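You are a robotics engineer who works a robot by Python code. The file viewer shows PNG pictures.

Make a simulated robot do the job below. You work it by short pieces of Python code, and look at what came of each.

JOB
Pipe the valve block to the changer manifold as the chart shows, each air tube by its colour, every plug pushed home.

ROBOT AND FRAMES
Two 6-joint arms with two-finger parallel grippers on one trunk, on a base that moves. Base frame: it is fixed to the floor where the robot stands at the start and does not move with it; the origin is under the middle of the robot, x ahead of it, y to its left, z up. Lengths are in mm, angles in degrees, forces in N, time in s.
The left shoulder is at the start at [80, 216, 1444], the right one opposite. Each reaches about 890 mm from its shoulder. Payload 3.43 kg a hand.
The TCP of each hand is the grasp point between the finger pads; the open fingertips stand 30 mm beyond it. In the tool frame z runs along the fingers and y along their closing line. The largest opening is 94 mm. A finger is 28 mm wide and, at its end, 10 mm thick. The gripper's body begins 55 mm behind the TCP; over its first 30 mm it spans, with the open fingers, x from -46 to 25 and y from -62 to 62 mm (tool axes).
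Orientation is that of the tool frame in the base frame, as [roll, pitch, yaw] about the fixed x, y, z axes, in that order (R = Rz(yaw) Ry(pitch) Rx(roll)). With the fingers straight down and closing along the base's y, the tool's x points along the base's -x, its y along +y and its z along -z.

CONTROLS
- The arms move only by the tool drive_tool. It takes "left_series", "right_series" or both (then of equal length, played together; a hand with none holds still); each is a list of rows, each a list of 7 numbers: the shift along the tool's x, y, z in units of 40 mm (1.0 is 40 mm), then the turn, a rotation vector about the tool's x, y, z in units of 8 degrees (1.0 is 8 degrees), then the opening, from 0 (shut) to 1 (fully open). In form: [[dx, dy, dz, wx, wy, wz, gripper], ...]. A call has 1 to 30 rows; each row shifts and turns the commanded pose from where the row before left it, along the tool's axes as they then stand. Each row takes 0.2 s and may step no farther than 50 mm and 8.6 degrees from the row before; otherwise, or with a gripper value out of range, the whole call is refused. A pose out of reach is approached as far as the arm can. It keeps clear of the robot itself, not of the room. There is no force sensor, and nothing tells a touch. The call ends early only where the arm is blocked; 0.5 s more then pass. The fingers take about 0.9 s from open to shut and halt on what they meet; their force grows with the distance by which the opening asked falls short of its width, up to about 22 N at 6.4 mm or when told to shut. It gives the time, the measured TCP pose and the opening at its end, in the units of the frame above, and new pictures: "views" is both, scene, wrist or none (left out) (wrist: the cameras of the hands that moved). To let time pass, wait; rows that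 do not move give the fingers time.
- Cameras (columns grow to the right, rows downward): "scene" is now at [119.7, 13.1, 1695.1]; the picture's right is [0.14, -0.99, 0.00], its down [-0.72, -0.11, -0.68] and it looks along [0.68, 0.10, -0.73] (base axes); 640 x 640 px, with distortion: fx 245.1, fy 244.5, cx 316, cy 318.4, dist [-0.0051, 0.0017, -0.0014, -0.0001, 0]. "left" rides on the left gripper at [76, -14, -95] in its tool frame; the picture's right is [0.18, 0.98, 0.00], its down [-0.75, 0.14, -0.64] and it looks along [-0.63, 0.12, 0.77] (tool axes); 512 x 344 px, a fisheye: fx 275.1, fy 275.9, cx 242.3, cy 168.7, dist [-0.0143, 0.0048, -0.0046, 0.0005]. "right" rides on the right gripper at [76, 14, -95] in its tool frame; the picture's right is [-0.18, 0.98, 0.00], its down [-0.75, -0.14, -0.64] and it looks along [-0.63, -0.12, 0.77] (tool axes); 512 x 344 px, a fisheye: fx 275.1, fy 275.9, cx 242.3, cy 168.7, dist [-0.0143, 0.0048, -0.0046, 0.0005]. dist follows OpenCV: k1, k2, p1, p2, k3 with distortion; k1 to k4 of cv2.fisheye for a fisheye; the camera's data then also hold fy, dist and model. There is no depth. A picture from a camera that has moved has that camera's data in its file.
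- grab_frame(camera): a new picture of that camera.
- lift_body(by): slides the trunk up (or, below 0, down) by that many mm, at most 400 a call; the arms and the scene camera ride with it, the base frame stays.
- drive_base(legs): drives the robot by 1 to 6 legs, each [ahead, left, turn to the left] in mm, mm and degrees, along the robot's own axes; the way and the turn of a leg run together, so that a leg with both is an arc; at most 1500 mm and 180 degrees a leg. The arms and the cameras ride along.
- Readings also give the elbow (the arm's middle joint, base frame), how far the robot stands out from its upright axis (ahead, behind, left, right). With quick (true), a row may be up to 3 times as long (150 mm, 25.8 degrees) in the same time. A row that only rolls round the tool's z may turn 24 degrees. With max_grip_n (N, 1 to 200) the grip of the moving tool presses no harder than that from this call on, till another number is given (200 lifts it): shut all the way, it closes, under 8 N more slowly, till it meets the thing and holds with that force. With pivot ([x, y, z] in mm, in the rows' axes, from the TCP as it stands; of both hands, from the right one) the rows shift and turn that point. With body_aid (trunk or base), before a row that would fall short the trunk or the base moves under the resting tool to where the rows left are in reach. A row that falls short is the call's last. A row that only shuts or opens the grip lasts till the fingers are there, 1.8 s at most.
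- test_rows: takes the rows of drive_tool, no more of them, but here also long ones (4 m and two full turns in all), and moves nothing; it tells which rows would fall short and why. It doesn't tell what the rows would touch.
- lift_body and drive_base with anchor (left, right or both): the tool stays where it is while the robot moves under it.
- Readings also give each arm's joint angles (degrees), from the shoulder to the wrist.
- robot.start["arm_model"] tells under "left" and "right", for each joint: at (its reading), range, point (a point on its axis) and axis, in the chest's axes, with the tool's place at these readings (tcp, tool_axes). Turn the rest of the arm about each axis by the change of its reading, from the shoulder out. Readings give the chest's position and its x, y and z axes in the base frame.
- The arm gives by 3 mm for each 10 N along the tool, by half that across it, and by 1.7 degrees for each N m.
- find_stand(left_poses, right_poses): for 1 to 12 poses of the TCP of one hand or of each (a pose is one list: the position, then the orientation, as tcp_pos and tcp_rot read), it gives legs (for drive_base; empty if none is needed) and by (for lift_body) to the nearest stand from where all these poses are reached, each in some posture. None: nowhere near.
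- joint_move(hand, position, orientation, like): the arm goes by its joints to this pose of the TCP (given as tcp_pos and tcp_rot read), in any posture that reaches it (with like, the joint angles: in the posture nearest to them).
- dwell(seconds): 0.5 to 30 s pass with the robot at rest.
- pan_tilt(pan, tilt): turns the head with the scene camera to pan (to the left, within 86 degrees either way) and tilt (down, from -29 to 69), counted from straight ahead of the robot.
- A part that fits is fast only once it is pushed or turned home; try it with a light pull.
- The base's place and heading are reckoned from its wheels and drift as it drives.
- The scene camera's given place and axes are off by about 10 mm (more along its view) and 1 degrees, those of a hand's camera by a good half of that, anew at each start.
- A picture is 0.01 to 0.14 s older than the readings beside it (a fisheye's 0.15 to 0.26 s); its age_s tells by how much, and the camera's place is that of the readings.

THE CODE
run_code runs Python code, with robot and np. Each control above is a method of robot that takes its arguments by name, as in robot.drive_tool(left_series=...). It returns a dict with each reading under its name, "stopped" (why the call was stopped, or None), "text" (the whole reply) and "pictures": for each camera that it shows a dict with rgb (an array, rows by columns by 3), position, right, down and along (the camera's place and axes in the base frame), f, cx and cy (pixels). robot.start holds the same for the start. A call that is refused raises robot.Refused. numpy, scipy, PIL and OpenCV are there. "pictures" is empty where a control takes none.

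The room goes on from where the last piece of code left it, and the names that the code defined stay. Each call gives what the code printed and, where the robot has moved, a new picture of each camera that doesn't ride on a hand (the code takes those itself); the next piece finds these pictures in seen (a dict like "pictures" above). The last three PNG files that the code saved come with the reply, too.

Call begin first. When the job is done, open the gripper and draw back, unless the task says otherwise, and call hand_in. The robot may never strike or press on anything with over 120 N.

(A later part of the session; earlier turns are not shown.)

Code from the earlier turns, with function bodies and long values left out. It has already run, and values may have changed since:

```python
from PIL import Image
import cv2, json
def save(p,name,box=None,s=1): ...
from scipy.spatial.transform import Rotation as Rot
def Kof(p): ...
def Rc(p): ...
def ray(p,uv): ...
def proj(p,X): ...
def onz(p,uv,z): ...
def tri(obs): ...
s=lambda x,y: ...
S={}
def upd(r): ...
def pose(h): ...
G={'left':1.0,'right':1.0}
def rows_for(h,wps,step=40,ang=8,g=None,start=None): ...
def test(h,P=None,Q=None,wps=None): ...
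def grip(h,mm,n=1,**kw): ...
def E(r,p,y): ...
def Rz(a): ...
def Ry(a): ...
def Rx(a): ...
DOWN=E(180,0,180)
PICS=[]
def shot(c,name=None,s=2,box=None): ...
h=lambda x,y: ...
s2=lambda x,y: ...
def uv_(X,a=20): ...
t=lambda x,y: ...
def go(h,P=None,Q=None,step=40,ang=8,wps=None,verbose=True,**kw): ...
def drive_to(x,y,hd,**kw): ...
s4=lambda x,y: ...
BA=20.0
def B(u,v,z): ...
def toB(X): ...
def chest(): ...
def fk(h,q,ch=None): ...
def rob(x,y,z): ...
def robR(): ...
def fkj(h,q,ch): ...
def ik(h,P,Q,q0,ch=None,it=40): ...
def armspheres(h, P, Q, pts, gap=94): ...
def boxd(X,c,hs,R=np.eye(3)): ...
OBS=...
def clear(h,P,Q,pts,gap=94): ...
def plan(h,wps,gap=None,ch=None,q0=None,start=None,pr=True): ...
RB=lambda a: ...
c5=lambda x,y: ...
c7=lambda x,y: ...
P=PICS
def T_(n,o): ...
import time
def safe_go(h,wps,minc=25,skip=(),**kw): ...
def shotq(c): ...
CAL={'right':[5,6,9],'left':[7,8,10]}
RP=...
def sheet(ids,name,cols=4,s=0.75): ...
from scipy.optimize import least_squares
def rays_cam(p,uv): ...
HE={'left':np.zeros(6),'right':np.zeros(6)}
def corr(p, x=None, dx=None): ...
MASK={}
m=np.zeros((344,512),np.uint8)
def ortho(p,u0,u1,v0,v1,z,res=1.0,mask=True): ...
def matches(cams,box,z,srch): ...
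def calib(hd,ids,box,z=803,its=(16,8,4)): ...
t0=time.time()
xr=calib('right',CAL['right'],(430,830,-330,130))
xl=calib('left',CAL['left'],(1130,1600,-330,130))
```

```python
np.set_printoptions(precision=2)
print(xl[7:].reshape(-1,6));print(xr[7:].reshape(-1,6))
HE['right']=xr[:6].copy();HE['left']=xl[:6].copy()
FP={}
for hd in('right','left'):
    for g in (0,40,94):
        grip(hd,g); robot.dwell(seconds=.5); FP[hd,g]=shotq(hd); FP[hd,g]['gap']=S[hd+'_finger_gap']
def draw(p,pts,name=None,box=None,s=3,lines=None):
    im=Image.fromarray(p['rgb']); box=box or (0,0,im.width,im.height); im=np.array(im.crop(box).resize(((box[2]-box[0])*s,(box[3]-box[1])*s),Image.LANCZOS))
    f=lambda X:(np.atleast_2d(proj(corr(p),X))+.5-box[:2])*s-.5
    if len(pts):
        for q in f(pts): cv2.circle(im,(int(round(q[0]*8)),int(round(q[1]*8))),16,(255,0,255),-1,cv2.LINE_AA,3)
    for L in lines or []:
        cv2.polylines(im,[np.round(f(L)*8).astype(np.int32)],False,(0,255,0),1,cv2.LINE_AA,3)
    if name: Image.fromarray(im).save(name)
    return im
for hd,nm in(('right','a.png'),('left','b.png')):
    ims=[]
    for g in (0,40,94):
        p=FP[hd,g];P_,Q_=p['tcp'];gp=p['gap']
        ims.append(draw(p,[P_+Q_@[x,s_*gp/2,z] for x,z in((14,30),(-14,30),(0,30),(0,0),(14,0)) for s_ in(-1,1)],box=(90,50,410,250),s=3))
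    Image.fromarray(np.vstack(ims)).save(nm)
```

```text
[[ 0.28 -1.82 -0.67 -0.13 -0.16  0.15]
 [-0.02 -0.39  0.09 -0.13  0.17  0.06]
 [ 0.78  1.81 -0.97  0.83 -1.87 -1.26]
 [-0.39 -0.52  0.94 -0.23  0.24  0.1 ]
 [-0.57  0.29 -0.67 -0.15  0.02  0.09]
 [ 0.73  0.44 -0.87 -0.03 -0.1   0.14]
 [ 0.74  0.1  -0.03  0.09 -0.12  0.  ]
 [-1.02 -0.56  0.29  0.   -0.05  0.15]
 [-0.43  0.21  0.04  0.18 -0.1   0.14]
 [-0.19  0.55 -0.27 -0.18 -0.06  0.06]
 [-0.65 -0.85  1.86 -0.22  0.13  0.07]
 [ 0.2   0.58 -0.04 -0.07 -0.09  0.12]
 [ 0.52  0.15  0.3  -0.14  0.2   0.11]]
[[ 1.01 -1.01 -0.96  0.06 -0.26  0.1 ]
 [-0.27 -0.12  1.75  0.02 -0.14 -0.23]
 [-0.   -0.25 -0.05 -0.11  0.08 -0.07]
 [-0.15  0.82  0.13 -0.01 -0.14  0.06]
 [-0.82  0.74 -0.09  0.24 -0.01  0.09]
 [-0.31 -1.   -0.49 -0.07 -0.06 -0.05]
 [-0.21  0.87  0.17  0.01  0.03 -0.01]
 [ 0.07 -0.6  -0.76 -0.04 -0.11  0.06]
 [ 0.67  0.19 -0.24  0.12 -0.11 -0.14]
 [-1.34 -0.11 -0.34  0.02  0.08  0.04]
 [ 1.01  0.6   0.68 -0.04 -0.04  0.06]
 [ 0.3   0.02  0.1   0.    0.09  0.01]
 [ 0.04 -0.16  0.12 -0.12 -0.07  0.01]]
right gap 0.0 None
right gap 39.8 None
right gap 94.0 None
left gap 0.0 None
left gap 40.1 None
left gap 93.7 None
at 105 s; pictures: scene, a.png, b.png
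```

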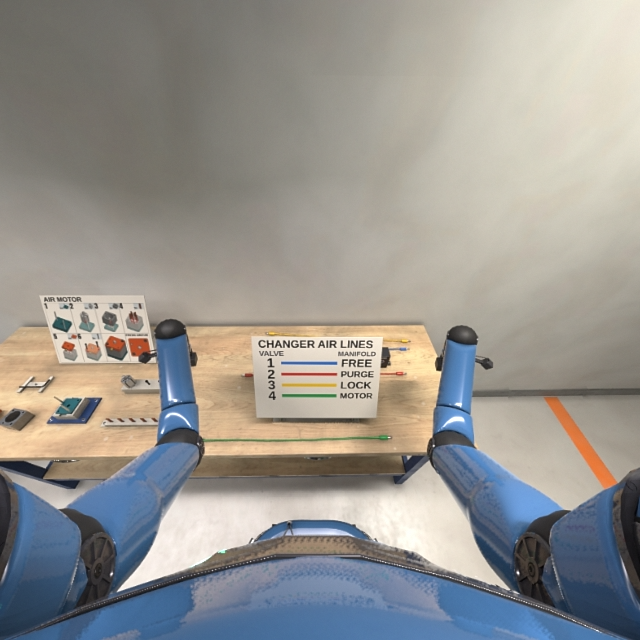

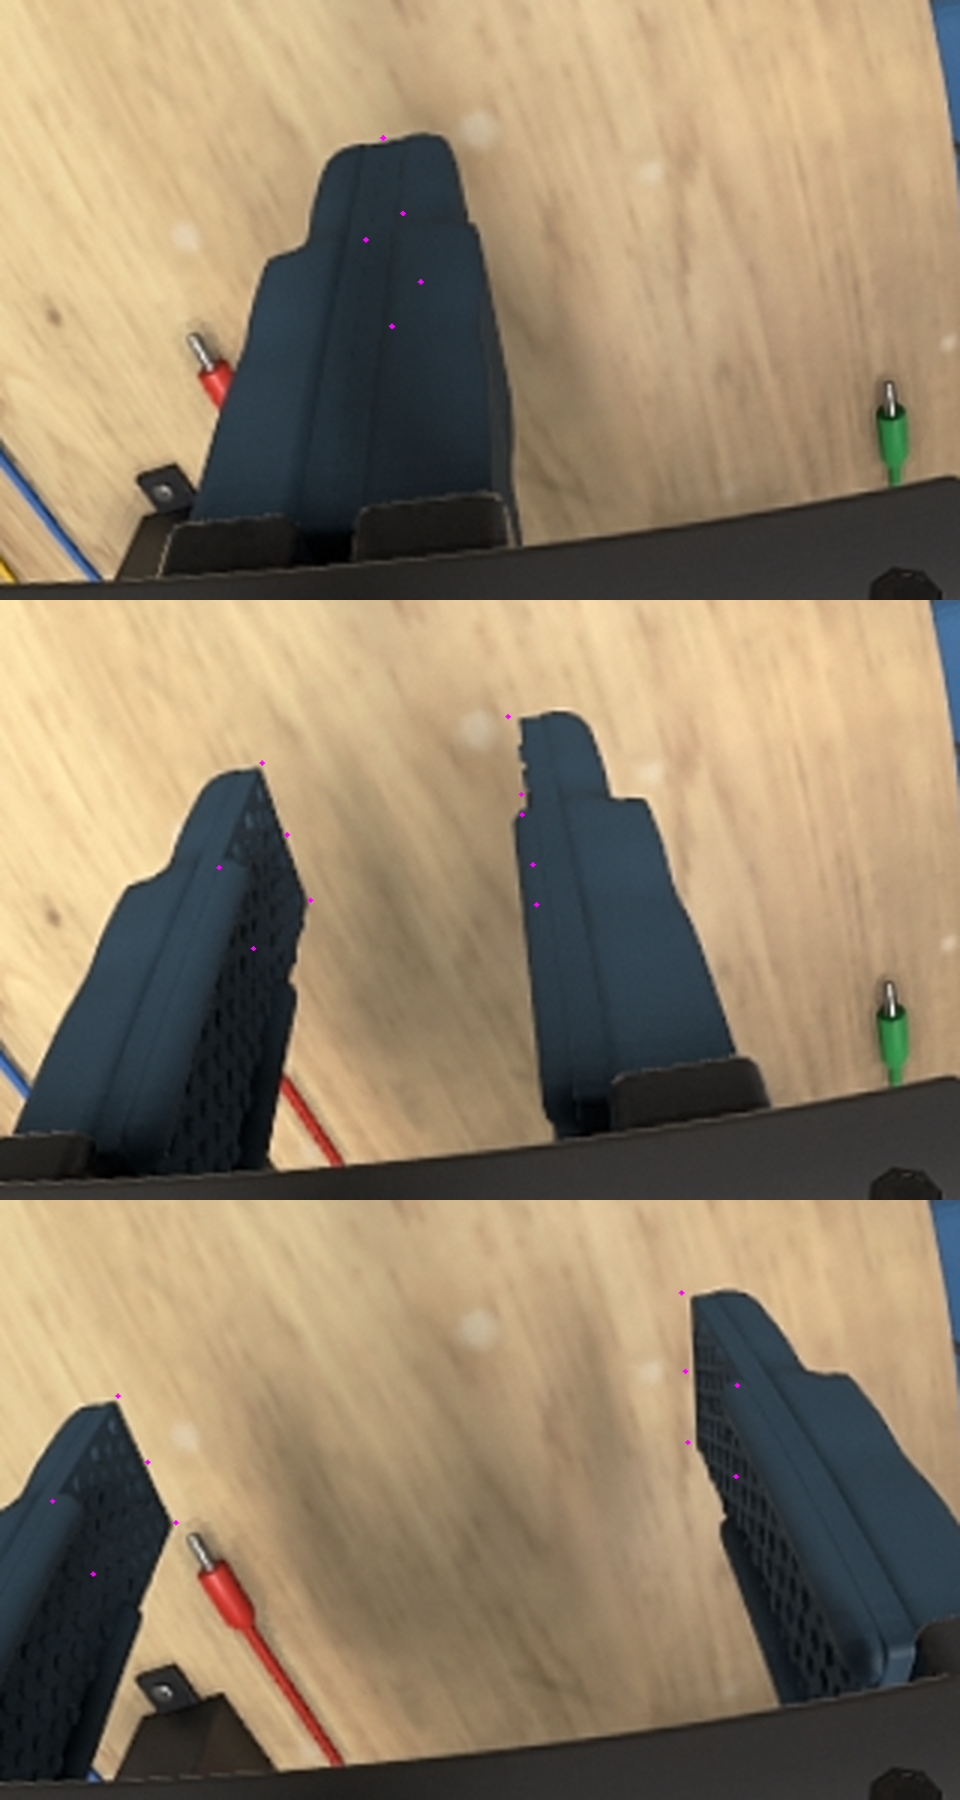

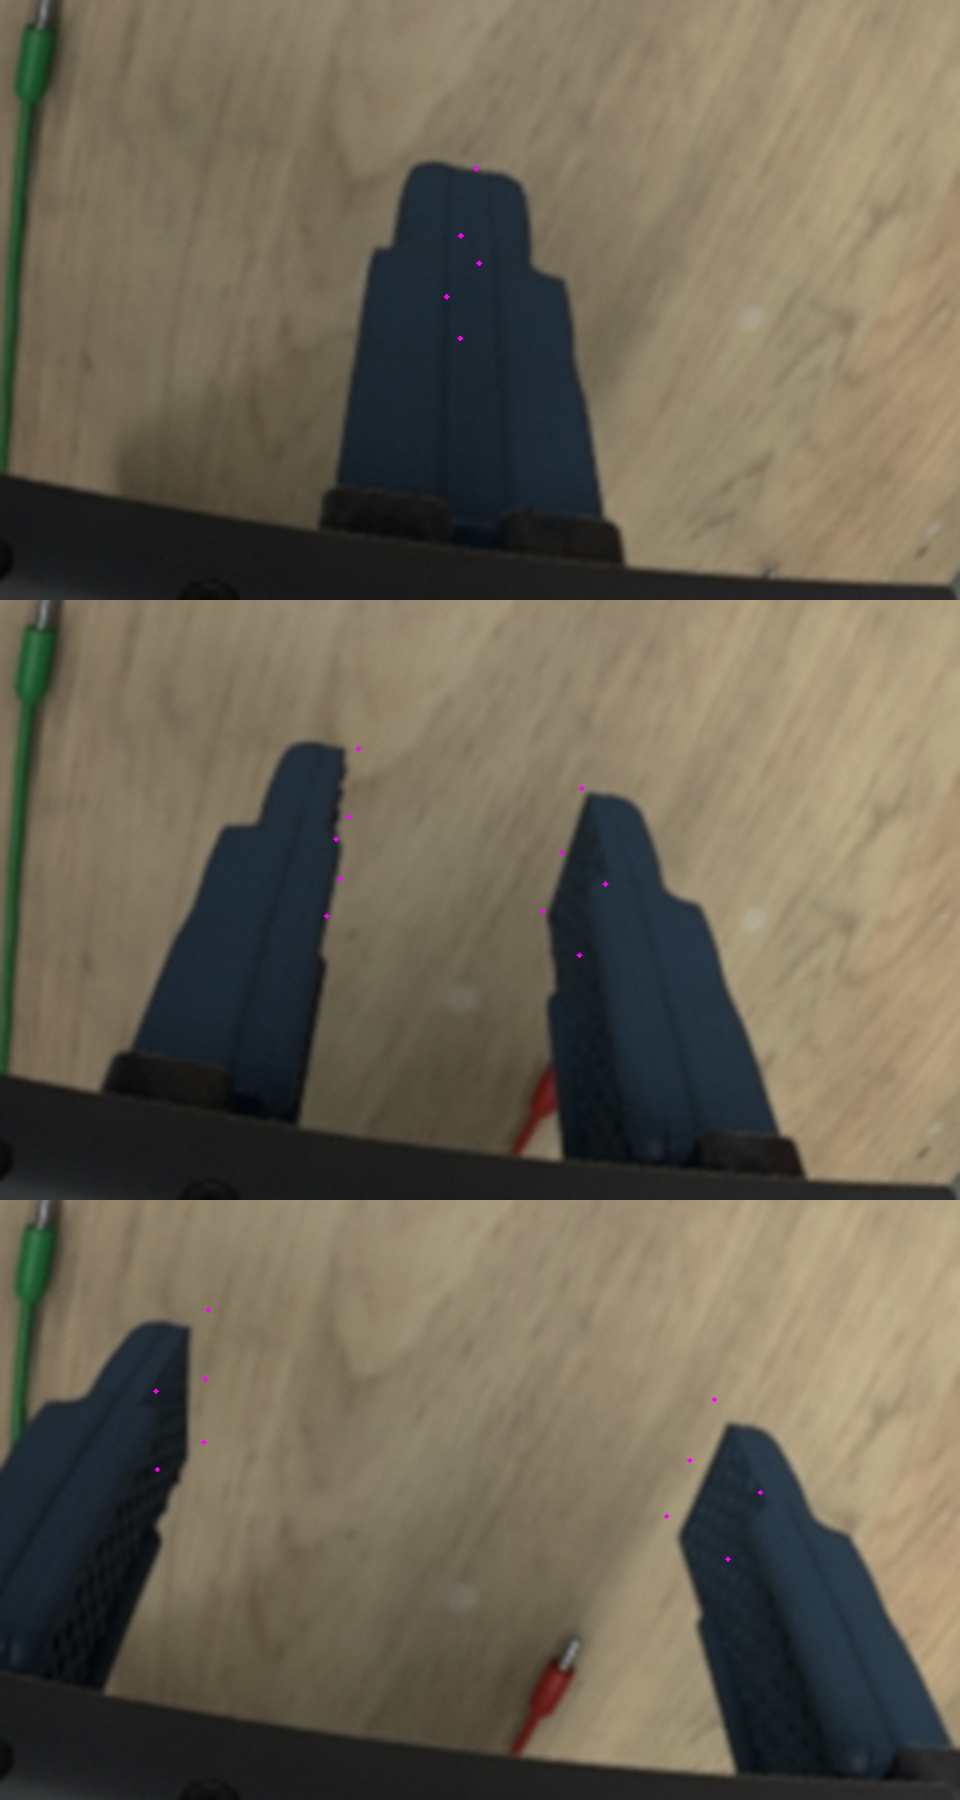

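```python
print(robot.grab_frame(camera='left').keys())
for g in (0,40,94):
    p=FP['left',g];P_,Q_=p['tcp']; print(Q_.T@(p['position']-P_),Rot.from_matrix(Q_.T@Rc(p)).as_rotvec(degrees=True))
def shot(c,name=None,s=2,box=None,wait=0.5):
    if wait: upd(robot.dwell(seconds=wait))
    p=shotq(c); p['gap']=S.get(c+'_finger_gap'); print('pic',len(PICS)-1,c)
    if name: save(p,name,box,s)
    return p
CAL['left']=[7,8]+CAL['left'][3:]
xl=calib('left',CAL['left'],(1130,1600,-330,130),z=801,its=(6,4)); HE['left']=xl[:6].copy()
def T_(n,o):
    X,e=tri([(corr(p),q) for p,q in o]); print(n,toB(X),np.array(e).ravel()); return toB(X)
T_('PURGE',[(P[5],c5(478,218)),(P[6],h(308,329)),(P[9],h(302,141))])
T_('LOCK',[(P[5],c5(612,197)),(P[9],h(422,239))])
T_('screw',[(P[5],c5(422,218)),(P[6],h(259,223)),(P[9],h(210,43))])
T_('plate rear R',[(P[5],c5(594,102)),(P[6],h(493,404)),(P[9],h(516,144))])
T_('gusset rear R',[(P[5],c5(624,97)),(P[6],h(507,435)),(P[9],h(537,167))])
T_('man top front R',[(P[5],c5(445,252)),(P[9],h(250,184))])
T_('man top back R',[(P[5],c5(452,300)),(P[9],h(166,222))])
T_('man top front L',[(P[5],c5(662,217)),(P[9],h(444,306))])
T_('red tip',[(P[5],c5(335,177)),(P[6],h(319,70))])
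T_('V1',[(P[7],c7(883,194)),(P[10],h(519,270))])
T_('plate rear L',[(P[7],c7(899,106)),(P[8],h(456,406))])
T_('red tip L',[(P[7],c7(1066,155)),(P[8],h(551,209))])
for n,p,q in [('plate front R',9,h(785,90))]: print(n,toB(onz(corr(P[p]),q,803)))
for n,p,q,u in [('gus',9,h(620,420),850),('gusfront',9,h(779,118),850),('gusfront2',9,h(811,195),850),('panelbot',9,h(849,120),777)]:
    o,d=ray(corr(P[p]),q);o=toB(o);d=toB(d);print(n,o+d*(u-o[0])/d[0])
```

```text
dict_keys(['stopped', 'text', 'taken', 'pictures'])
[ 76.83 -16.38 -92.24] [-33.3  -27.61  75.81]
[ 77.28 -15.64 -93.27] [-33.29 -27.62  75.8 ]
[ 74.65 -14.92 -95.49] [-33.28 -27.5   75.83]
left 2153 [0.0, 1.35, -0.93, 0.17, -0.15, -0.26, 798.86] med 0.12 sd [0.4, 0.43, 1.21, 0.06, 0.06, 0.18, 1.03] pose rms [0.39, 0.47, 0.76, 0.07, 0.05, 0.04]
left 2126 [-0.02, 1.24, -0.95, 0.16, -0.14, -0.31, 798.82] med 0.1 sd [0.4, 0.43, 1.21, 0.06, 0.06, 0.18, 1.03] pose rms [0.4, 0.49, 0.76, 0.07, 0.06, 0.04]
PURGE [ 705.5  -219.51  849.94] [-0.2 -0.3  0.1  0.5 -0.5 -0. ]
LOCK [ 826.37 -217.62  849.05] [-0.  -0.1 -0.1  0.1]
screw [ 663.89 -243.49  808.51] [ 0.2  0.7  0.1 -0.3  0.6 -0.4]
plate rear R [ 825.37 -151.66  800.35] [-0.5 -0.2 -0.2  1.4  0.1 -1. ]
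gusset rear R [ 856.16 -146.89  801.66] [-0.5 -0.6 -0.   1.  -0.5 -0.4]
man top front R [ 673.2  -216.42  888.52] [-0.   0.2  0.2 -0.2]
man top back R [ 676.87 -268.04  885.62] [ 0.1 -0.8 -0.8  0.8]
man top front L [ 861.36 -220.48  881.06] [ 0.   0.1  0.1 -0. ]
red tip [ 597.72 -186.9   810.8 ] [ 0.2  0.2  0.2 -0.3]
V1 [1152.22 -205.35  863.79] [-0.5  5.1 -3.9 -3.8]
plate rear L [1139.41 -148.55  797.52] [-0.5  0.8 -0.6 -0.7]
red tip L [1299.68 -172.2   807.7 ] [-0.2  0.2 -0.2 -0.3]
plate front R [822.92  16.95 803.  ]
gus [ 850.   -121.85  969.08]
gusfront [850.    16.1  805.22]
gusfront2 [850.    17.68 861.54]
panelbot [777.    24.44 857.13]
at 105 s; pictures: none, as the robot has not moved
```

```python
ZT=798.7
Qc=RB(0)@Rx(30.5)@Ry(-60)@DOWN
safe_go('right',[(B(640,-50,1000),Qc)])
p1=shot('right','a.png')
safe_go('right',[(B(690,-70,1010),RB(-15)@Qc)])
p2=shot('right','b.png')
for i in range(4):
    upd(robot.dwell(seconds=.5)); print(S['right_tcp_pos'],S['right_tcp_rot'],S['left_tcp_pos'],S['chest position'])
```

```text
NOT RUN err 12.3 {} [  31.32   49.04    0.     22.     43.49 -115.    -99.26]
pic 37 right
NOT RUN err 15.6 {} [  25.11   59.29    0.      2.07   41.88 -110.39 -105.34]
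pic 38 right
[528.9, 127.4, 980.4] [179.8, -9.8, -170.1] [1361.0, 430.9, 993.4] [758.9, 799.3, 1443.8]
[528.9, 127.4, 980.4] [179.8, -9.8, -170.1] [1361.0, 430.9, 993.4] [758.9, 799.3, 1443.8]
[528.9, 127.4, 980.4] [179.8, -9.8, -170.1] [1361.0, 430.9, 993.4] [758.9, 799.3, 1443.8]
[528.9, 127.4, 980.4] [179.8, -9.8, -170.1] [1361.0, 430.9, 993.4] [758.9, 799.3, 1443.8]
at 108 s; pictures: scene, a.png, b.png
```

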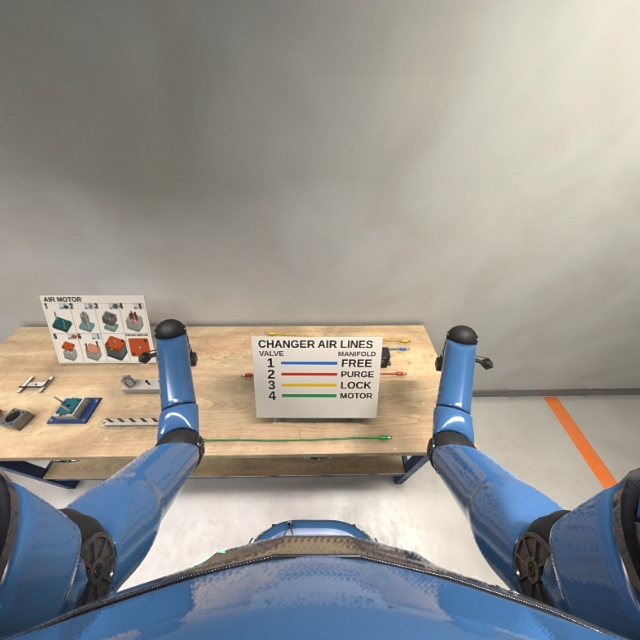

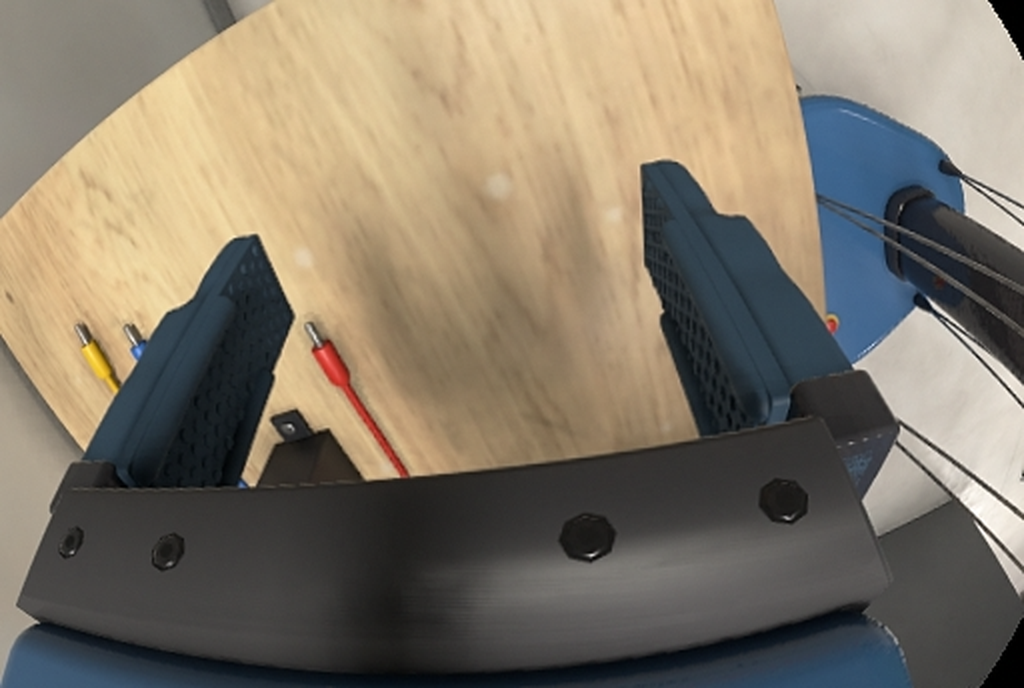

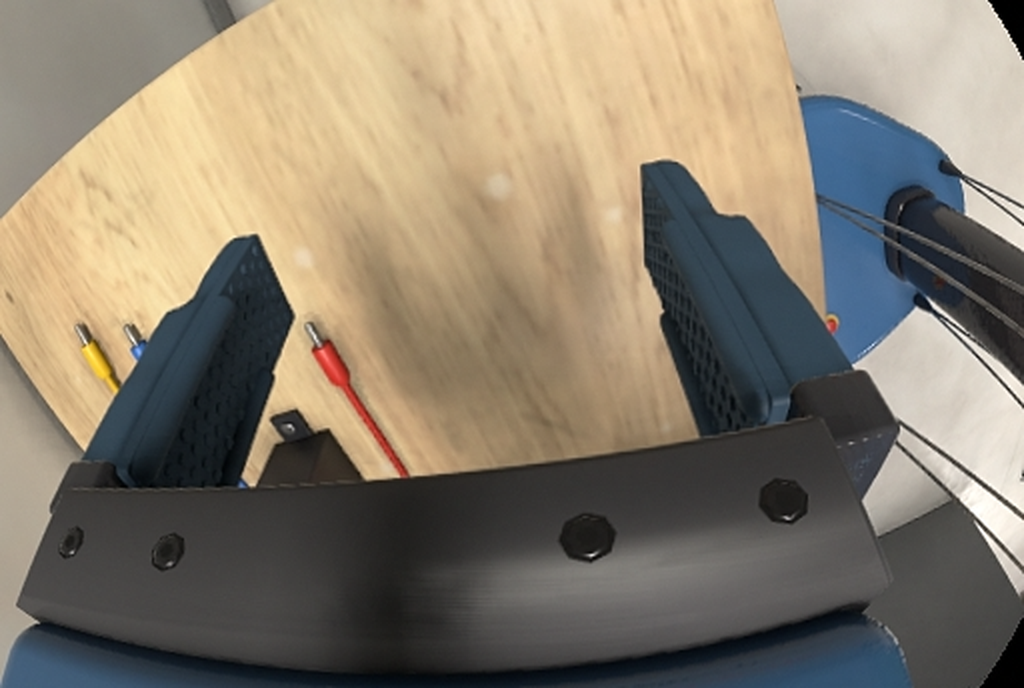

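```python
Qf=RB(-90)@Ry(-50)@DOWN
safe_go('right',[(B(600,40,1080),RB(-90)@Ry(-25)@DOWN),(B(720,90,1080),RB(-80)@Ry(-40)@DOWN)])
p1=shot('right','a.png')
safe_go('right',[(B(830,70,1110),RB(-95)@Ry(-40)@DOWN)])
p2=shot('right','b.png')
```

```text
right [ 645.1  333.5 1079.5] [-179.7   40.3  120. ] 94.0 J [ 21.6 -18.8   0.  142.9  19.4 -88.1 -25.5]
pic 39 right
right [ 755.8  349.7 1110.6] [-179.9   39.8  105.4] 94.0 J [-18.1 -11.7   0.  143.9 -14.6 -94.6  16.8]
pic 40 right
at 113 s; pictures: scene, a.png, b.png
```

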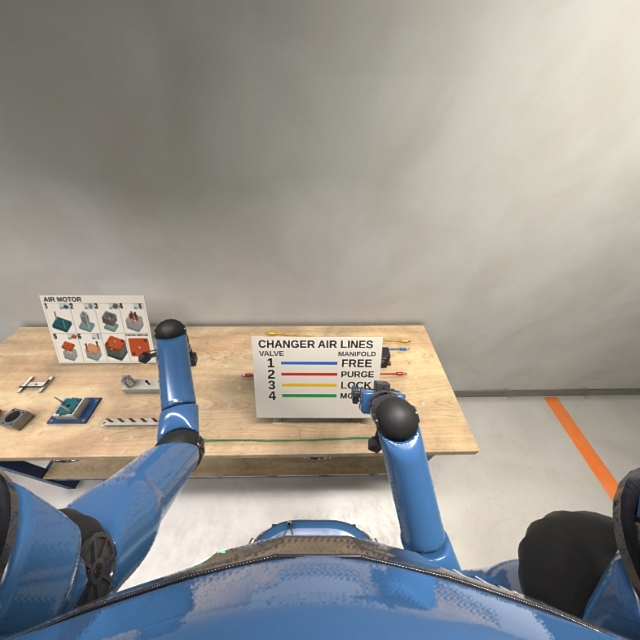

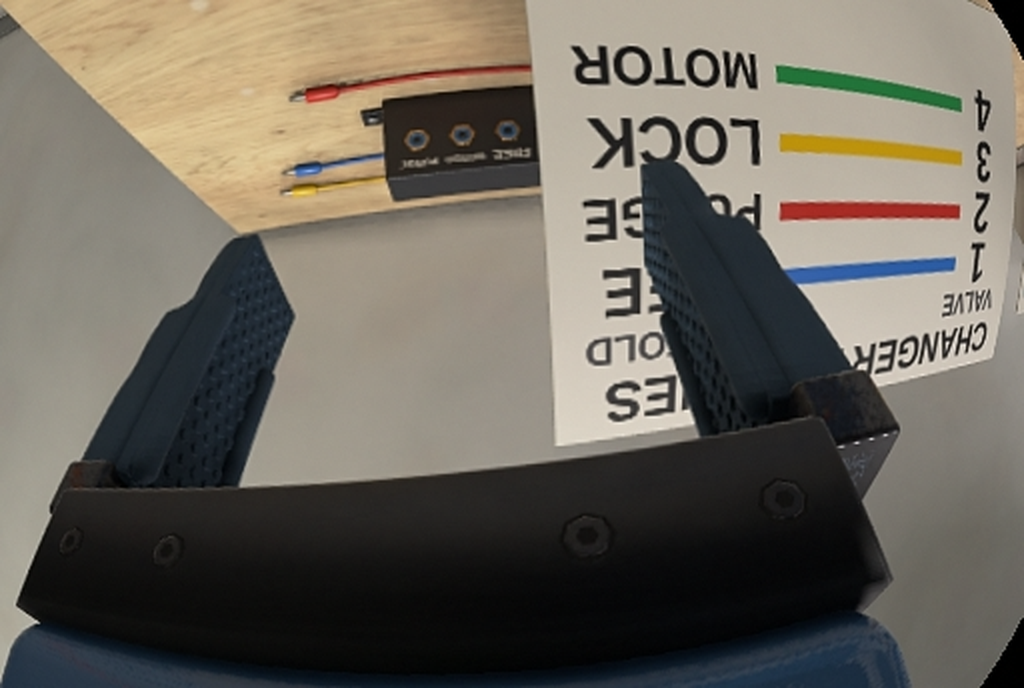

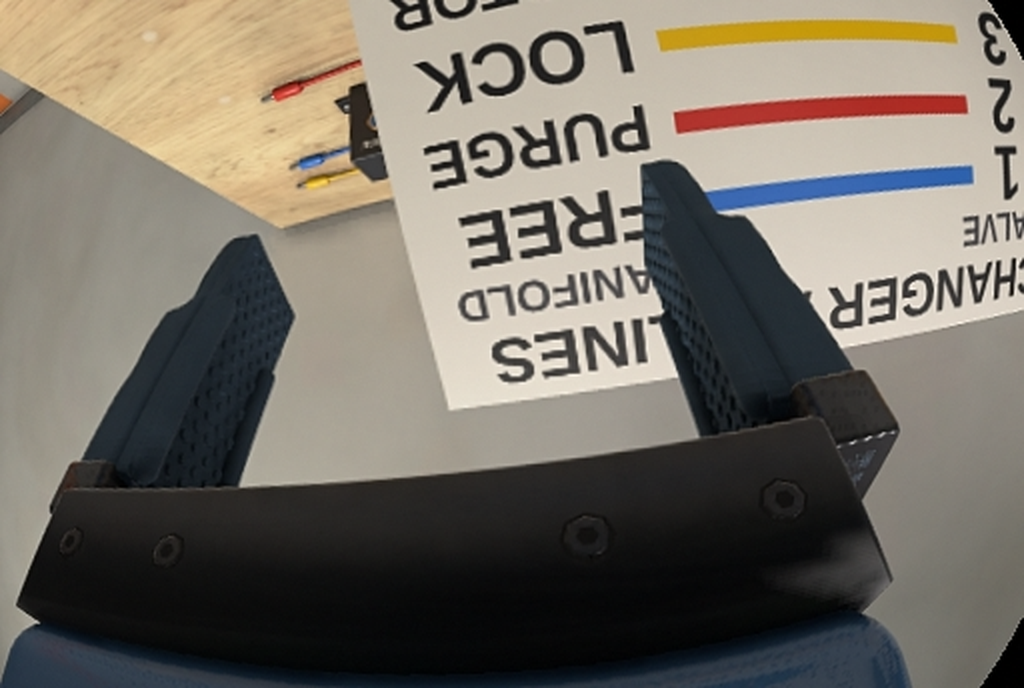

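```python
pp=[T_('TR',[(p1,h(555,446)),(p2,h(449,409))]),
T_('yel r',[(p1,h(780,143)),(p2,h(658,41))]),
T_('yel l',[(p1,h(961,158)),(p2,h(956,34))]),
T_('red r',[(p1,h(780,211)),(p2,h(675,123))]),
T_('red l',[(p1,h(960,211)),(p2,h(967,103))]),
T_('blue l',[(p1,h(955,263)),(p2,h(973,174))]),
T_('E',[(p1,h(585,240)),(p2,h(433,189))])]
pp=np.array(pp); c_=pp.mean(0); n_=np.linalg.svd(pp-c_)[2][2]; n_*=np.sign(n_[1]); print(c_,n_,(pp-c_)@n_,np.degrees(np.arcsin(n_[2])))
```

```text
TR [ 773.43 -128.93 1115.83] [ 0.  -0.3 -0.   0.4]
yel r [917.42 -40.09 967.01] [ 0.1 -0.2 -0.   0.2]
yel l [1107.56  -41.62  964.79] [ 0.1 -0.2 -0.1  0.3]
red r [ 917.96  -61.37 1001.77] [-0.  0.  0. -0.]
red l [1105.58  -59.75 1001.39] [ 0.1 -0.2 -0.1  0.2]
blue l [1107.53  -82.15 1036.52] [ 0.  -0.1 -0.   0.1]
E [ 794.62  -67.6  1010.54] [-0.   0.2  0.  -0.2]
[ 960.59  -68.79 1013.98] [-0.    0.86  0.51] [-0.1   0.95 -1.61  0.23  1.32 -0.18 -0.62] 30.45994016355826
at 113 s; pictures: none, as the robot has not moved
```

```python
nP=np.array([0,.862,.507]);tP=np.array([0,-.507,.862])
C0=np.array([805,-68.8,1014])+tP*65
Qp=RB(-90)@Ry(-59.5)@DOWN
grip('right',0)
safe_go('right',[(B(*(C0+nP*70)),Qp)],minc=15)
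go('right',B(*(C0+nP*38)),Qp,step=10)
def rel(h,d,g=None,n=1,**kw):
    # shift by d (base frame)
    P_,Q_=pose(h); t=Q_.T@np.array(d,float)/40/n
    r=upd(robot.drive_tool(**{h+'_series':[[*map(float,t),0,0,0,G[h]]]*n},**kw))
    if r['stopped']: print('STOPPED',r['stopped'])
    return r
TP=[shot('right')]
print('d',(toB(pose('right')[0])-C0)@nP-30)
for i in range(6):
    rel('right',B(*(-2*nP))); TP.append(shot('right')); print('d',(toB(pose('right')[0])-C0)@nP-30, (toB(TP[-1]['position'])-C0)@nP)
def flow(a,b,box):
    A=cv2.cvtColor(a['rgb'],cv2.COLOR_RGB2GRAY).astype(np.float32);Bb=cv2.cvtColor(b['rgb'],cv2.COLOR_RGB2GRAY).astype(np.float32)
    x0,y0,x1,y1=box; s_=12
    c=cv2.matchTemplate(Bb[y0-s_:y1+s_,x0-s_:x1+s_],A[y0:y1,x0:x1],cv2.TM_CCOEFF_NORMED); _,mx,_,(a_,b_)=cv2.minMaxLoc(c)
    if a_ in(0,2*s_) or b_ in(0,2*s_): return np.array([a_-s_,b_-s_,mx])
    return np.array([a_-s_+.5*(c[b_,a_-1]-c[b_,a_+1])/(c[b_,a_-1]-2*mx+c[b_,a_+1]),b_-s_+.5*(c[b_-1,a_]-c[b_+1,a_])/(c[b_-1,a_]-2*mx+c[b_+1,a_]),mx])
for p in TP: print(flow(TP[0],p,(280,30,340,80)),flow(TP[0],p,(20,15,100,60)))
save(TP[0],'a.png',s=2);save(TP[-1],'b.png',s=2)
```

```text
right gap 0.0 None
right [ 770.1  235.3 1105.5] [179.7  59.2 109.7] 0.0 J [ -6.7  -7.8   0.  128.6  -6.8 -61.9   7. ]
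right [ 777.9  211.  1089.3] [179.9  59.7 109.6] 0.0 J [ -6.1  -5.    0.  122.4  -6.6 -57.8   6.9]
pic 41 right
d 9.288255422252817
pic 42 right
d 6.808851555760242 128.7921585730805
pic 43 right
d 4.63633267905459 127.48921397671043
pic 44 right
d 3.7576772465201245 127.92950980266197
pic 45 right
d 3.0310537049145836 126.33144635849085
pic 46 right
d 0.9233733800274884 123.49796185955529
pic 47 right
d -1.3957343228268435 120.7661748448741
[-0. -0.  1.] [-0.   -0.01  1.  ]
[1.6  1.51 0.98] [-0.45  0.17  0.98]
[2.19 1.93 0.98] [-0.94  0.37  0.97]
[2.06 3.08 0.98] [-1.45  0.27  0.97]
[2.11 3.2  0.98] [-2.02  0.11  0.99]
[2.2  5.68 0.98] [-2.98  0.02  0.99]
[2.16 9.68 0.99] [-3.68  0.17  0.98]
at 124 s; pictures: scene, a.png, b.png
```

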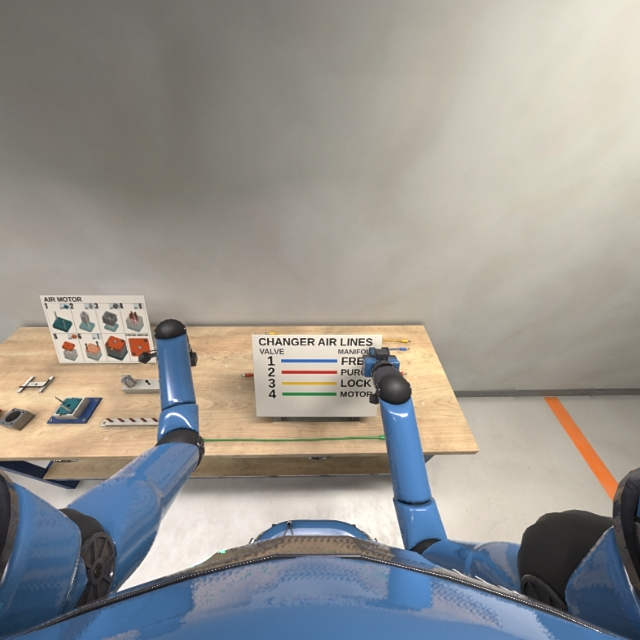

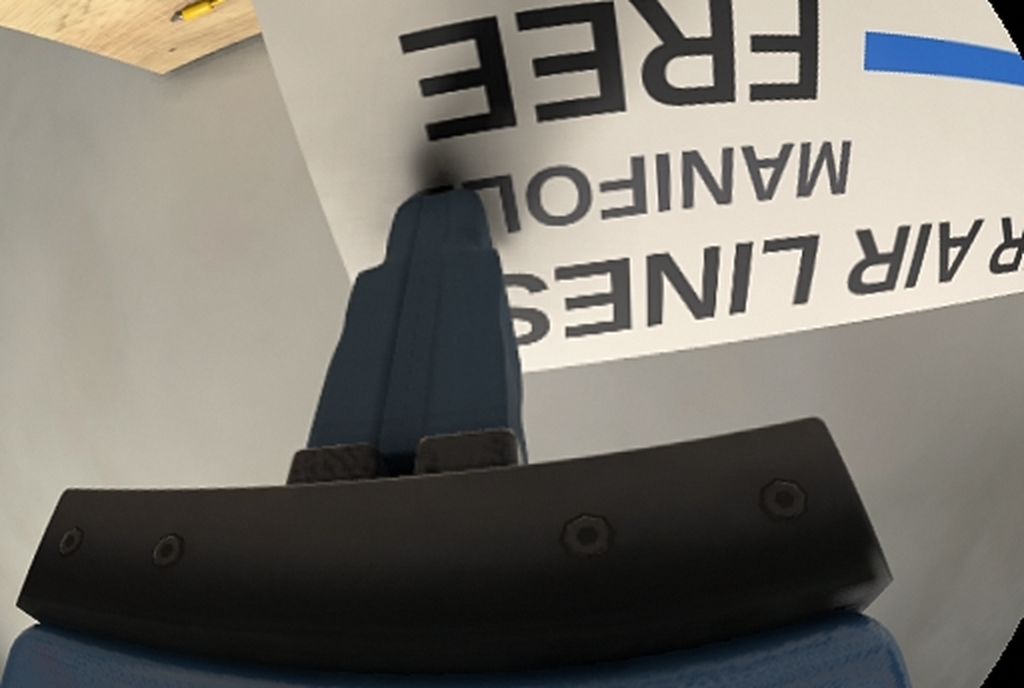

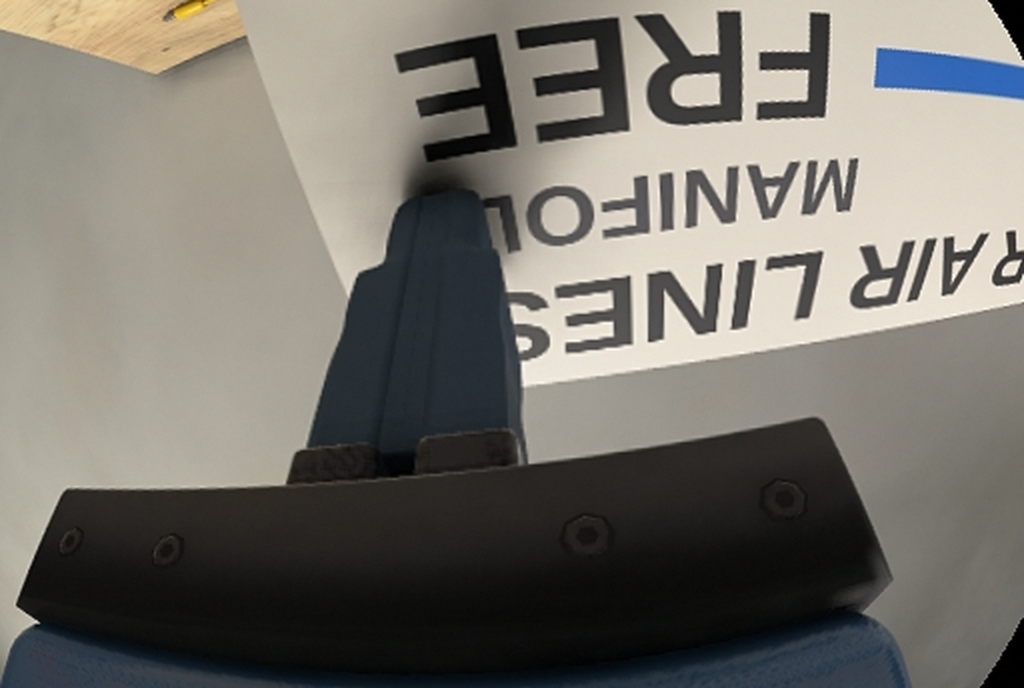

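```python
sA=shot('scene')
rel('right',B(*(12*nP)),n=8); rel('right',B(*(30*nP)),n=3)
sB=shot('scene')
print(flow(sA,sB,(258,338,330,400)),flow(sA,sB,(50,298,130,350)))
save(np.hstack([sA['rgb'][320:440,240:400],sB['rgb'][320:440,240:400]]),'a.png',s=4)
```

```text
pic 48 scene
pic 49 scene
[0.06 1.66 0.88] [-0.16  0.06  0.99]
at 128 s; pictures: scene, a.png
```

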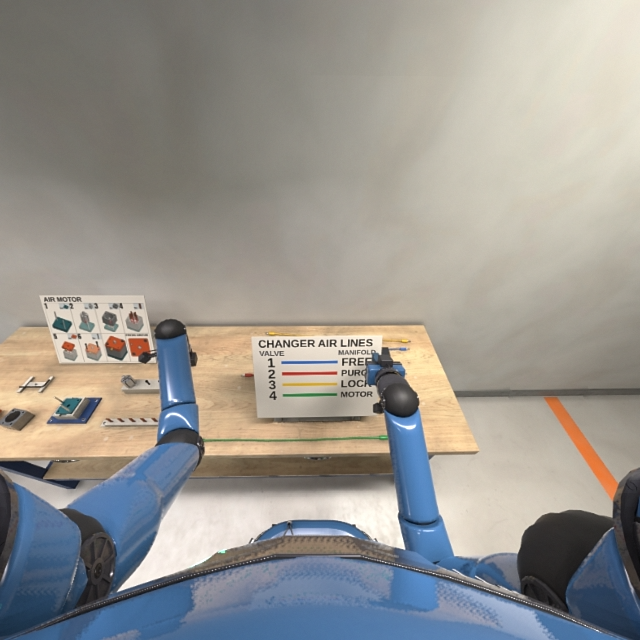

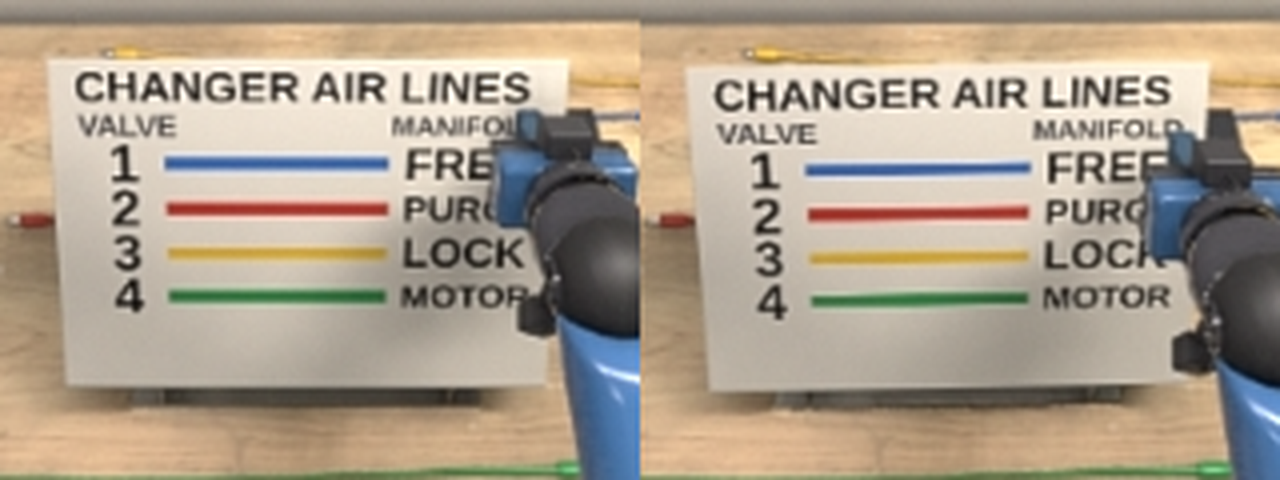

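```python
def Qside(hd,a,camup):
    s_=1 if hd=='right' else -1
    z=np.cos(np.radians(a))*np.array([s_,0,0])+np.sin(np.radians(a))*tP
    x=tP-z*(tP@z); x/=np.linalg.norm(x); x*=1 if camup else -1
    z/=np.linalg.norm(z)
    return Rz(BA)@np.array([x,np.cross(z,x),z]).T
GP={'right':np.array([790,-65,1008.]),'left':np.array([1175,-65,1008.])}
grip('right',60);grip('left',60)
OBS['panel']=(np.array([983,-55,987.]),np.array([210,4,150.]),Rx(30.5))
for hd in('right','left'):
  s_=1 if hd=='right' else -1
  for camup in(0,1):
    for a in (20,30):
        Qg=Qside(hd,a,camup); pre=B(*GP[hd])-Qg[:,2]*90
        w=[(B(983-s_*330,0,1060),RB(-90)@Ry(-50)@DOWN),(pre,Qg)]
        print(hd,camup,a); plan(hd,w+[(B(*GP[hd]),Qg)])
```

```text
right gap 59.8 None
left gap 60.4 None
right 0 20
  wp q [ 25.1   -8.97   0.   126.1   19.9  -70.99 -23.29] err 0.0
  wp q [  31.62   31.41    0.     25.95   93.9  -115.    -86.5 ] err 33.1
  wp q [  21.75   39.03    0.      9.88   96.21 -109.26  -96.32] err 1.3
  emax 33.1 jump 18 {'panel': 22, 'bench': 65, 'stand': 47}
right 0 30
  wp q [ 25.1   -8.97   0.   126.1   19.9  -70.99 -23.29] err 0.0
  wp q [  30.87   38.64    0.      2.     98.15 -115.    -99.39] err 42.7
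  wp q [  20.74   40.45    0.      2.    104.92 -111.79 -100.66] err 10.9
  emax 42.7 jump 34 {'panel': 6, 'bench': 43, 'stand': 48}
right 1 20
  wp q [ 25.1   -8.97   0.   126.1   19.9  -70.99 -23.29] err 0.0
  wp q [  31.6    42.27    0.      2.     89.73 -115.   -172.  ] err 351.1
  wp q [  21.76   35.1     0.     18.1    97.92 -108.58 -172.  ] err 348.1
  emax 359.8 jump 21 {'panel': 22, 'bench': 45, 'stand': 47}
right 1 30
  wp q [ 25.1   -8.97   0.   126.1   19.9  -70.99 -23.29] err 0.0
  wp q [  30.3    30.78    0.     17.83  105.45 -115.   -172.  ] err 325.6
  wp q [  20.73   34.69    0.     12.7   107.54 -109.42 -172.  ] err 350.4
  emax 350.4 jump 26 {'panel': 15, 'bench': 21, 'stand': 48}
left 0 20
  wp q [ 23.24  -9.09   0.   126.21  18.91 -70.61 -22.11] err 0.0
  wp q [  30.28   30.34    0.     27.97   94.86 -114.96  -85.44] err 32.7
  wp q [  20.32   38.18    0.     11.58   97.05 -108.46  -95.51] err 0.7
  emax 32.7 jump 26 {'panel': 22, 'bench': 65, 'stand': 46}
left 0 30
  wp q [ 23.24  -9.09   0.   126.21  18.91 -70.61 -22.11] err 0.0
  wp q [  29.44   29.17    0.     22.    103.46 -113.89  -88.14] err 40.9
  wp q [  19.27   40.71    0.      2.    105.42 -111.28 -101.23] err 10.2
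  emax 40.9 jump 23 {'panel': 5, 'bench': 43, 'stand': 47}
left 1 20
  wp q [ 23.24  -9.09   0.   126.21  18.91 -70.61 -22.11] err 0.0
  wp q [  30.25   33.62    0.     20.27   94.1  -115.   -172.  ] err 326.9
  wp q [  20.32   34.71    0.     18.84   98.51 -107.85 -172.  ] err 347.2
  emax 355.0 jump 16 {'panel': 22, 'bench': 45, 'stand': 46}
left 1 30
  wp q [ 23.24  -9.09   0.   126.21  18.91 -70.61 -22.11] err 0.0
  wp q [  29.09   26.08    0.     29.48  107.3  -112.73 -171.87] err 360.2
  wp q [  19.25   33.13    0.     15.89  108.66 -108.16 -172.  ] err 345.4
  emax 373.8 jump 20 {'panel': 14, 'bench': 21, 'stand': 47}
at 130 s; pictures: scene
```

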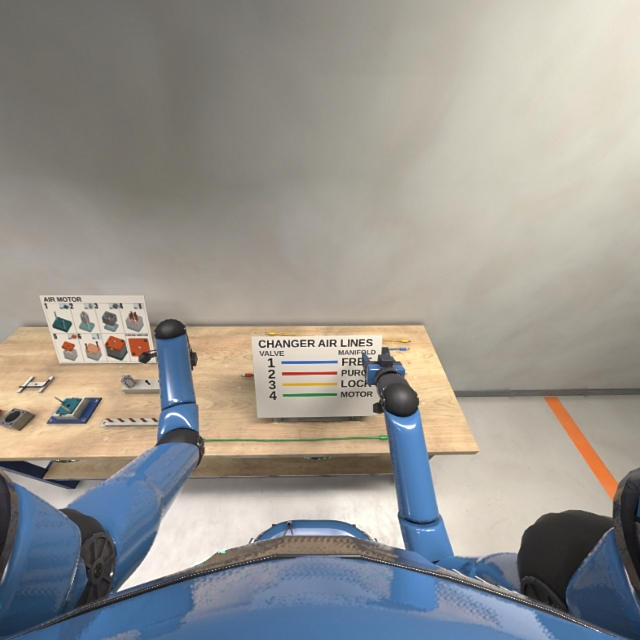

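```python
c0,C0_=chest()
for dz in (-120,-180,-240):
  for a in (15,25,35):
    hd='right';s_=1
    ch=(c0+[0,0,dz],C0_)
    Qg=Qside(hd,a,0); pre=B(*GP[hd])-Qg[:,2]*62
    st=(pose(hd)[0]+[0,0,dz],pose(hd)[1])
    q0=[25,10,0,90,80,-100,-60]
    q,e,pts=ik(hd,pre,Qg,q0,ch); q2,e2,pts2=ik(hd,B(*GP[hd]),Qg,q,ch)
    print(dz,a,q.round(),round(e,1),q2.round(),round(e2,1),'elbow',toB(pts[3]).round(),{k:round(v) for k,v in clear(hd,pre,Qg,pts,50).items() if v<100})
```

```text
-120 15 [  29.   25.    0.   60.  102. -111.  -59.] 0.0 [  22.   21.    0.   69.  103. -104.  -55.] 0.1 elbow [ 681.  246. 1011.] {'panel': 24, 'bench': 83, 'stand': 71}
-120 25 [  28.   21.    0.   59.  110. -107.  -61.] 0.0 [ 21.  18.   0.  68. 111. -99. -58.] 0.1 elbow [ 692.  263. 1000.] {'panel': 22, 'bench': 56, 'stand': 65}
-120 35 [  27.   18.    0.   58.  118. -103.  -63.] 0.1 [ 20.  15.   0.  67. 119. -94. -61.] 0.1 elbow [705. 280. 990.] {'panel': 20, 'bench': 21, 'stand': 59}
-180 15 [  29.   24.    0.   73.  106. -108.  -47.] 0.0 [  22.   21.    0.   80.  106. -101.  -45.] 0.1 elbow [684. 251. 948.] {'panel': 24, 'bench': 83, 'stand': 71}
-180 25 [  28.   19.    0.   73.  113. -103.  -49.] 0.0 [ 21.  17.   0.  80. 112. -94. -47.] 0.1 elbow [698. 274. 934.] {'panel': 22, 'bench': 56, 'stand': 65}
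-180 35 [ 27.  15.   0.  73. 120. -97. -52.] 0.0 [ 20.  14.   0.  80. 120. -88. -51.] 0.1 elbow [713. 295. 923.] {'panel': 20, 'bench': 21, 'stand': 59}
-240 15 [  29.   25.    0.   82.  109. -105.  -37.] 0.0 [ 22.  23.   0.  88. 107. -98. -35.] 0.0 elbow [682. 247. 891.] {'panel': 24, 'bench': 59, 'stand': 71}
-240 25 [ 28.  20.   0.  84. 114. -98. -39.] 0.1 [ 21.  18.   0.  90. 113. -90. -38.] 0.0 elbow [697. 273. 875.] {'panel': 22, 'bench': 38, 'stand': 65}
-240 35 [ 27.  14.   0.  85. 120. -91. -43.] 0.0 [ 20.  14.   0.  91. 119. -83. -41.] 0.0 elbow [714. 298. 862.] {'panel': 20, 'bench': 16, 'stand': 59}
at 130 s; pictures: none, as the robot has not moved
```

```python
safe_go('right',[(B(760,20,1150),RB(-90)@Ry(-55)@DOWN),(B(640,-30,1170),RB(-90)@Ry(-55)@DOWN)],minc=10)
safe_go('left',[(B(1380,-40,1080),RB(-100)@Ry(-30)@DOWN),(B(1326,-30,1170),RB(-90)@Ry(-55)@DOWN)])
a=upd(robot.lift_body(by=-150)); print(a['stopped'],S['chest position'])
for hd in('right','left'):
    s_=1 if hd=='right' else -1
    Qg=Qside(hd,22,0); pre=B(*GP[hd])-Qg[:,2]*70
    w=[(pre-B(s_*30,0,0),RB(-90+s_*45)@Ry(-80)@DOWN),(pre,Qg)]
    plan(hd,w); safe_go(hd,w,minc=15)
pr=shot('right','a.png');pl=shot('left','b.png')
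```

```text
right [ 613.   190.  1170.2] [-179.2   54.9  110.7] 59.8 J [ 25.6   3.2   0.  133.2  20.5 -84.6 -17.6]
left [1256.7  424.5 1170.1] [179.4  54.7 109.4] 60.4 J [ 23.7   3.4   0.  133.4  19.4 -84.8 -16.6]
None [757.4, 800.2, 1294.0]
  wp q [ 34.39   6.69   0.   104.9   76.62 -83.75 -66.71] err 0.0
  wp q [  29.22   22.03    0.     65.08  108.84 -107.36  -54.67] err 0.0
  emax 0.0 jump 6 {'panel': 24, 'bench': 64, 'stand': 71}
right [698.1 198.  984.4] [56.9 52.7 70.8] 59.8 J [  29.3   22.1    0.    64.8  109.2 -107.4  -54.7]
  wp q [ 32.72   6.15   0.   105.63  76.18 -82.76 -66.29] err 0.0
  wp q [  27.73   21.46    0.     66.02  108.91 -106.35  -54.66] err 0.0
  emax 0.0 jump 6 {'panel': 23, 'bench': 64, 'stand': 70}
left [1184.2  375.4  986.9] [-56.9  53.1 149. ] 60.4 J [  27.9   21.6    0.    65.9  109.2 -106.5  -54.7]
pic 50 right
pic 51 left
at 145 s; pictures: scene, a.png, b.png
```

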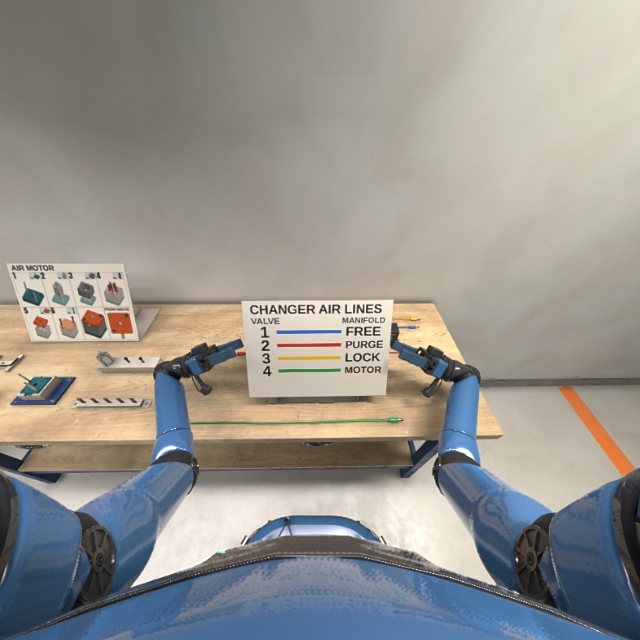

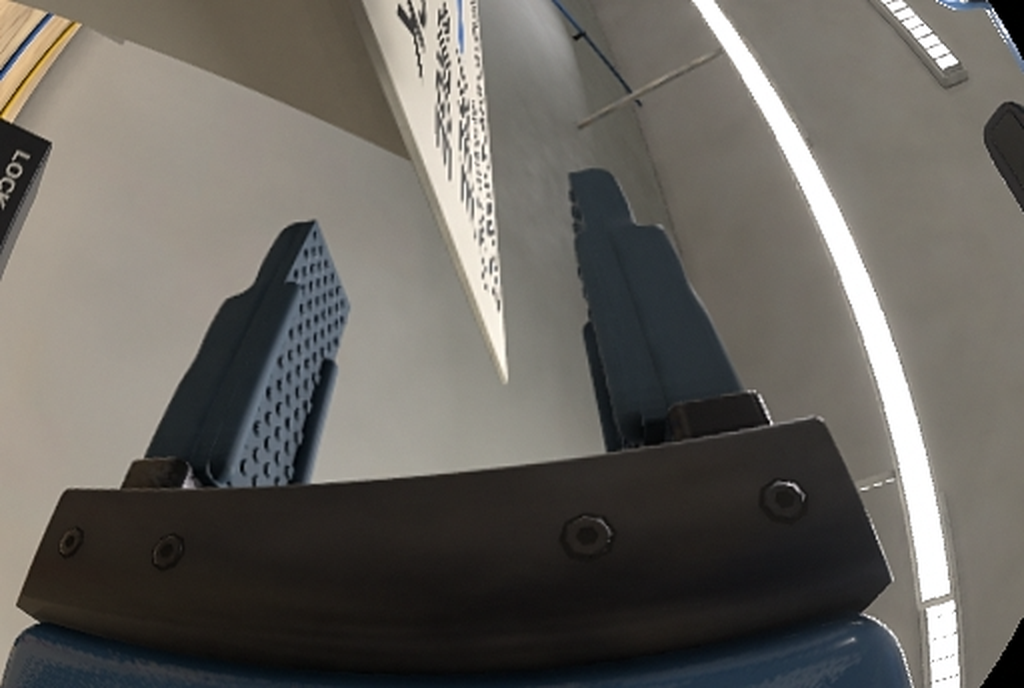

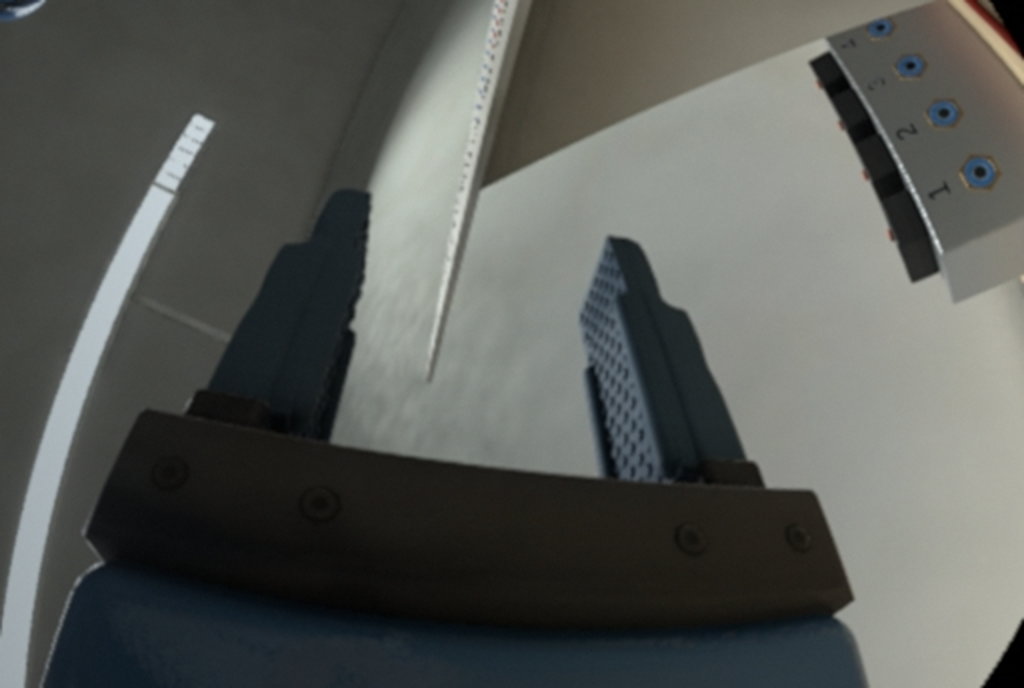

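```python
def onplane(p,q,X0,n):
    o,d=ray(corr(p),q);o=toB(o);d=toB(d); return o+d*((np.array(X0)-o)@n)/(d@n)
for p,u,qs in((pr,773,[(508,383),(438,200),(363,0),(350,0),(411,160)]),(pl,1192,[(429,380),(466,200),(511,0),(521,0)])):
    P_,Q_=p['tcp']
    for q in qs:
        X=onplane(p,h(*q),[u,0,0],np.array([1.,0,0])); print(X,Q_.T@(B(*X)-P_))
```

```text
[ 773.   -131.46 1111.59] [-119.78   -3.92  102.19]
[773.   -64.92 995.46] [ 4.08 -5.17 51.5 ]
[773.   -32.9  940.38] [63.05 -5.37 27.37]
[773.   -34.61 938.43] [63.81 -7.84 27.06]
[773.   -59.02 979.47] [19.61 -8.16 45.15]
[1192.   -121.1  1113.91] [-115.28   -4.3    99.89]
[1192.    -53.71  999.6 ] [ 7.63 -5.24 49.87]
[1192.    -20.45  943.44] [68.09 -5.83 25.27]
[1192.    -21.94  942.01] [68.54 -3.82 25.09]
at 145 s; pictures: none, as the robot has not moved
```

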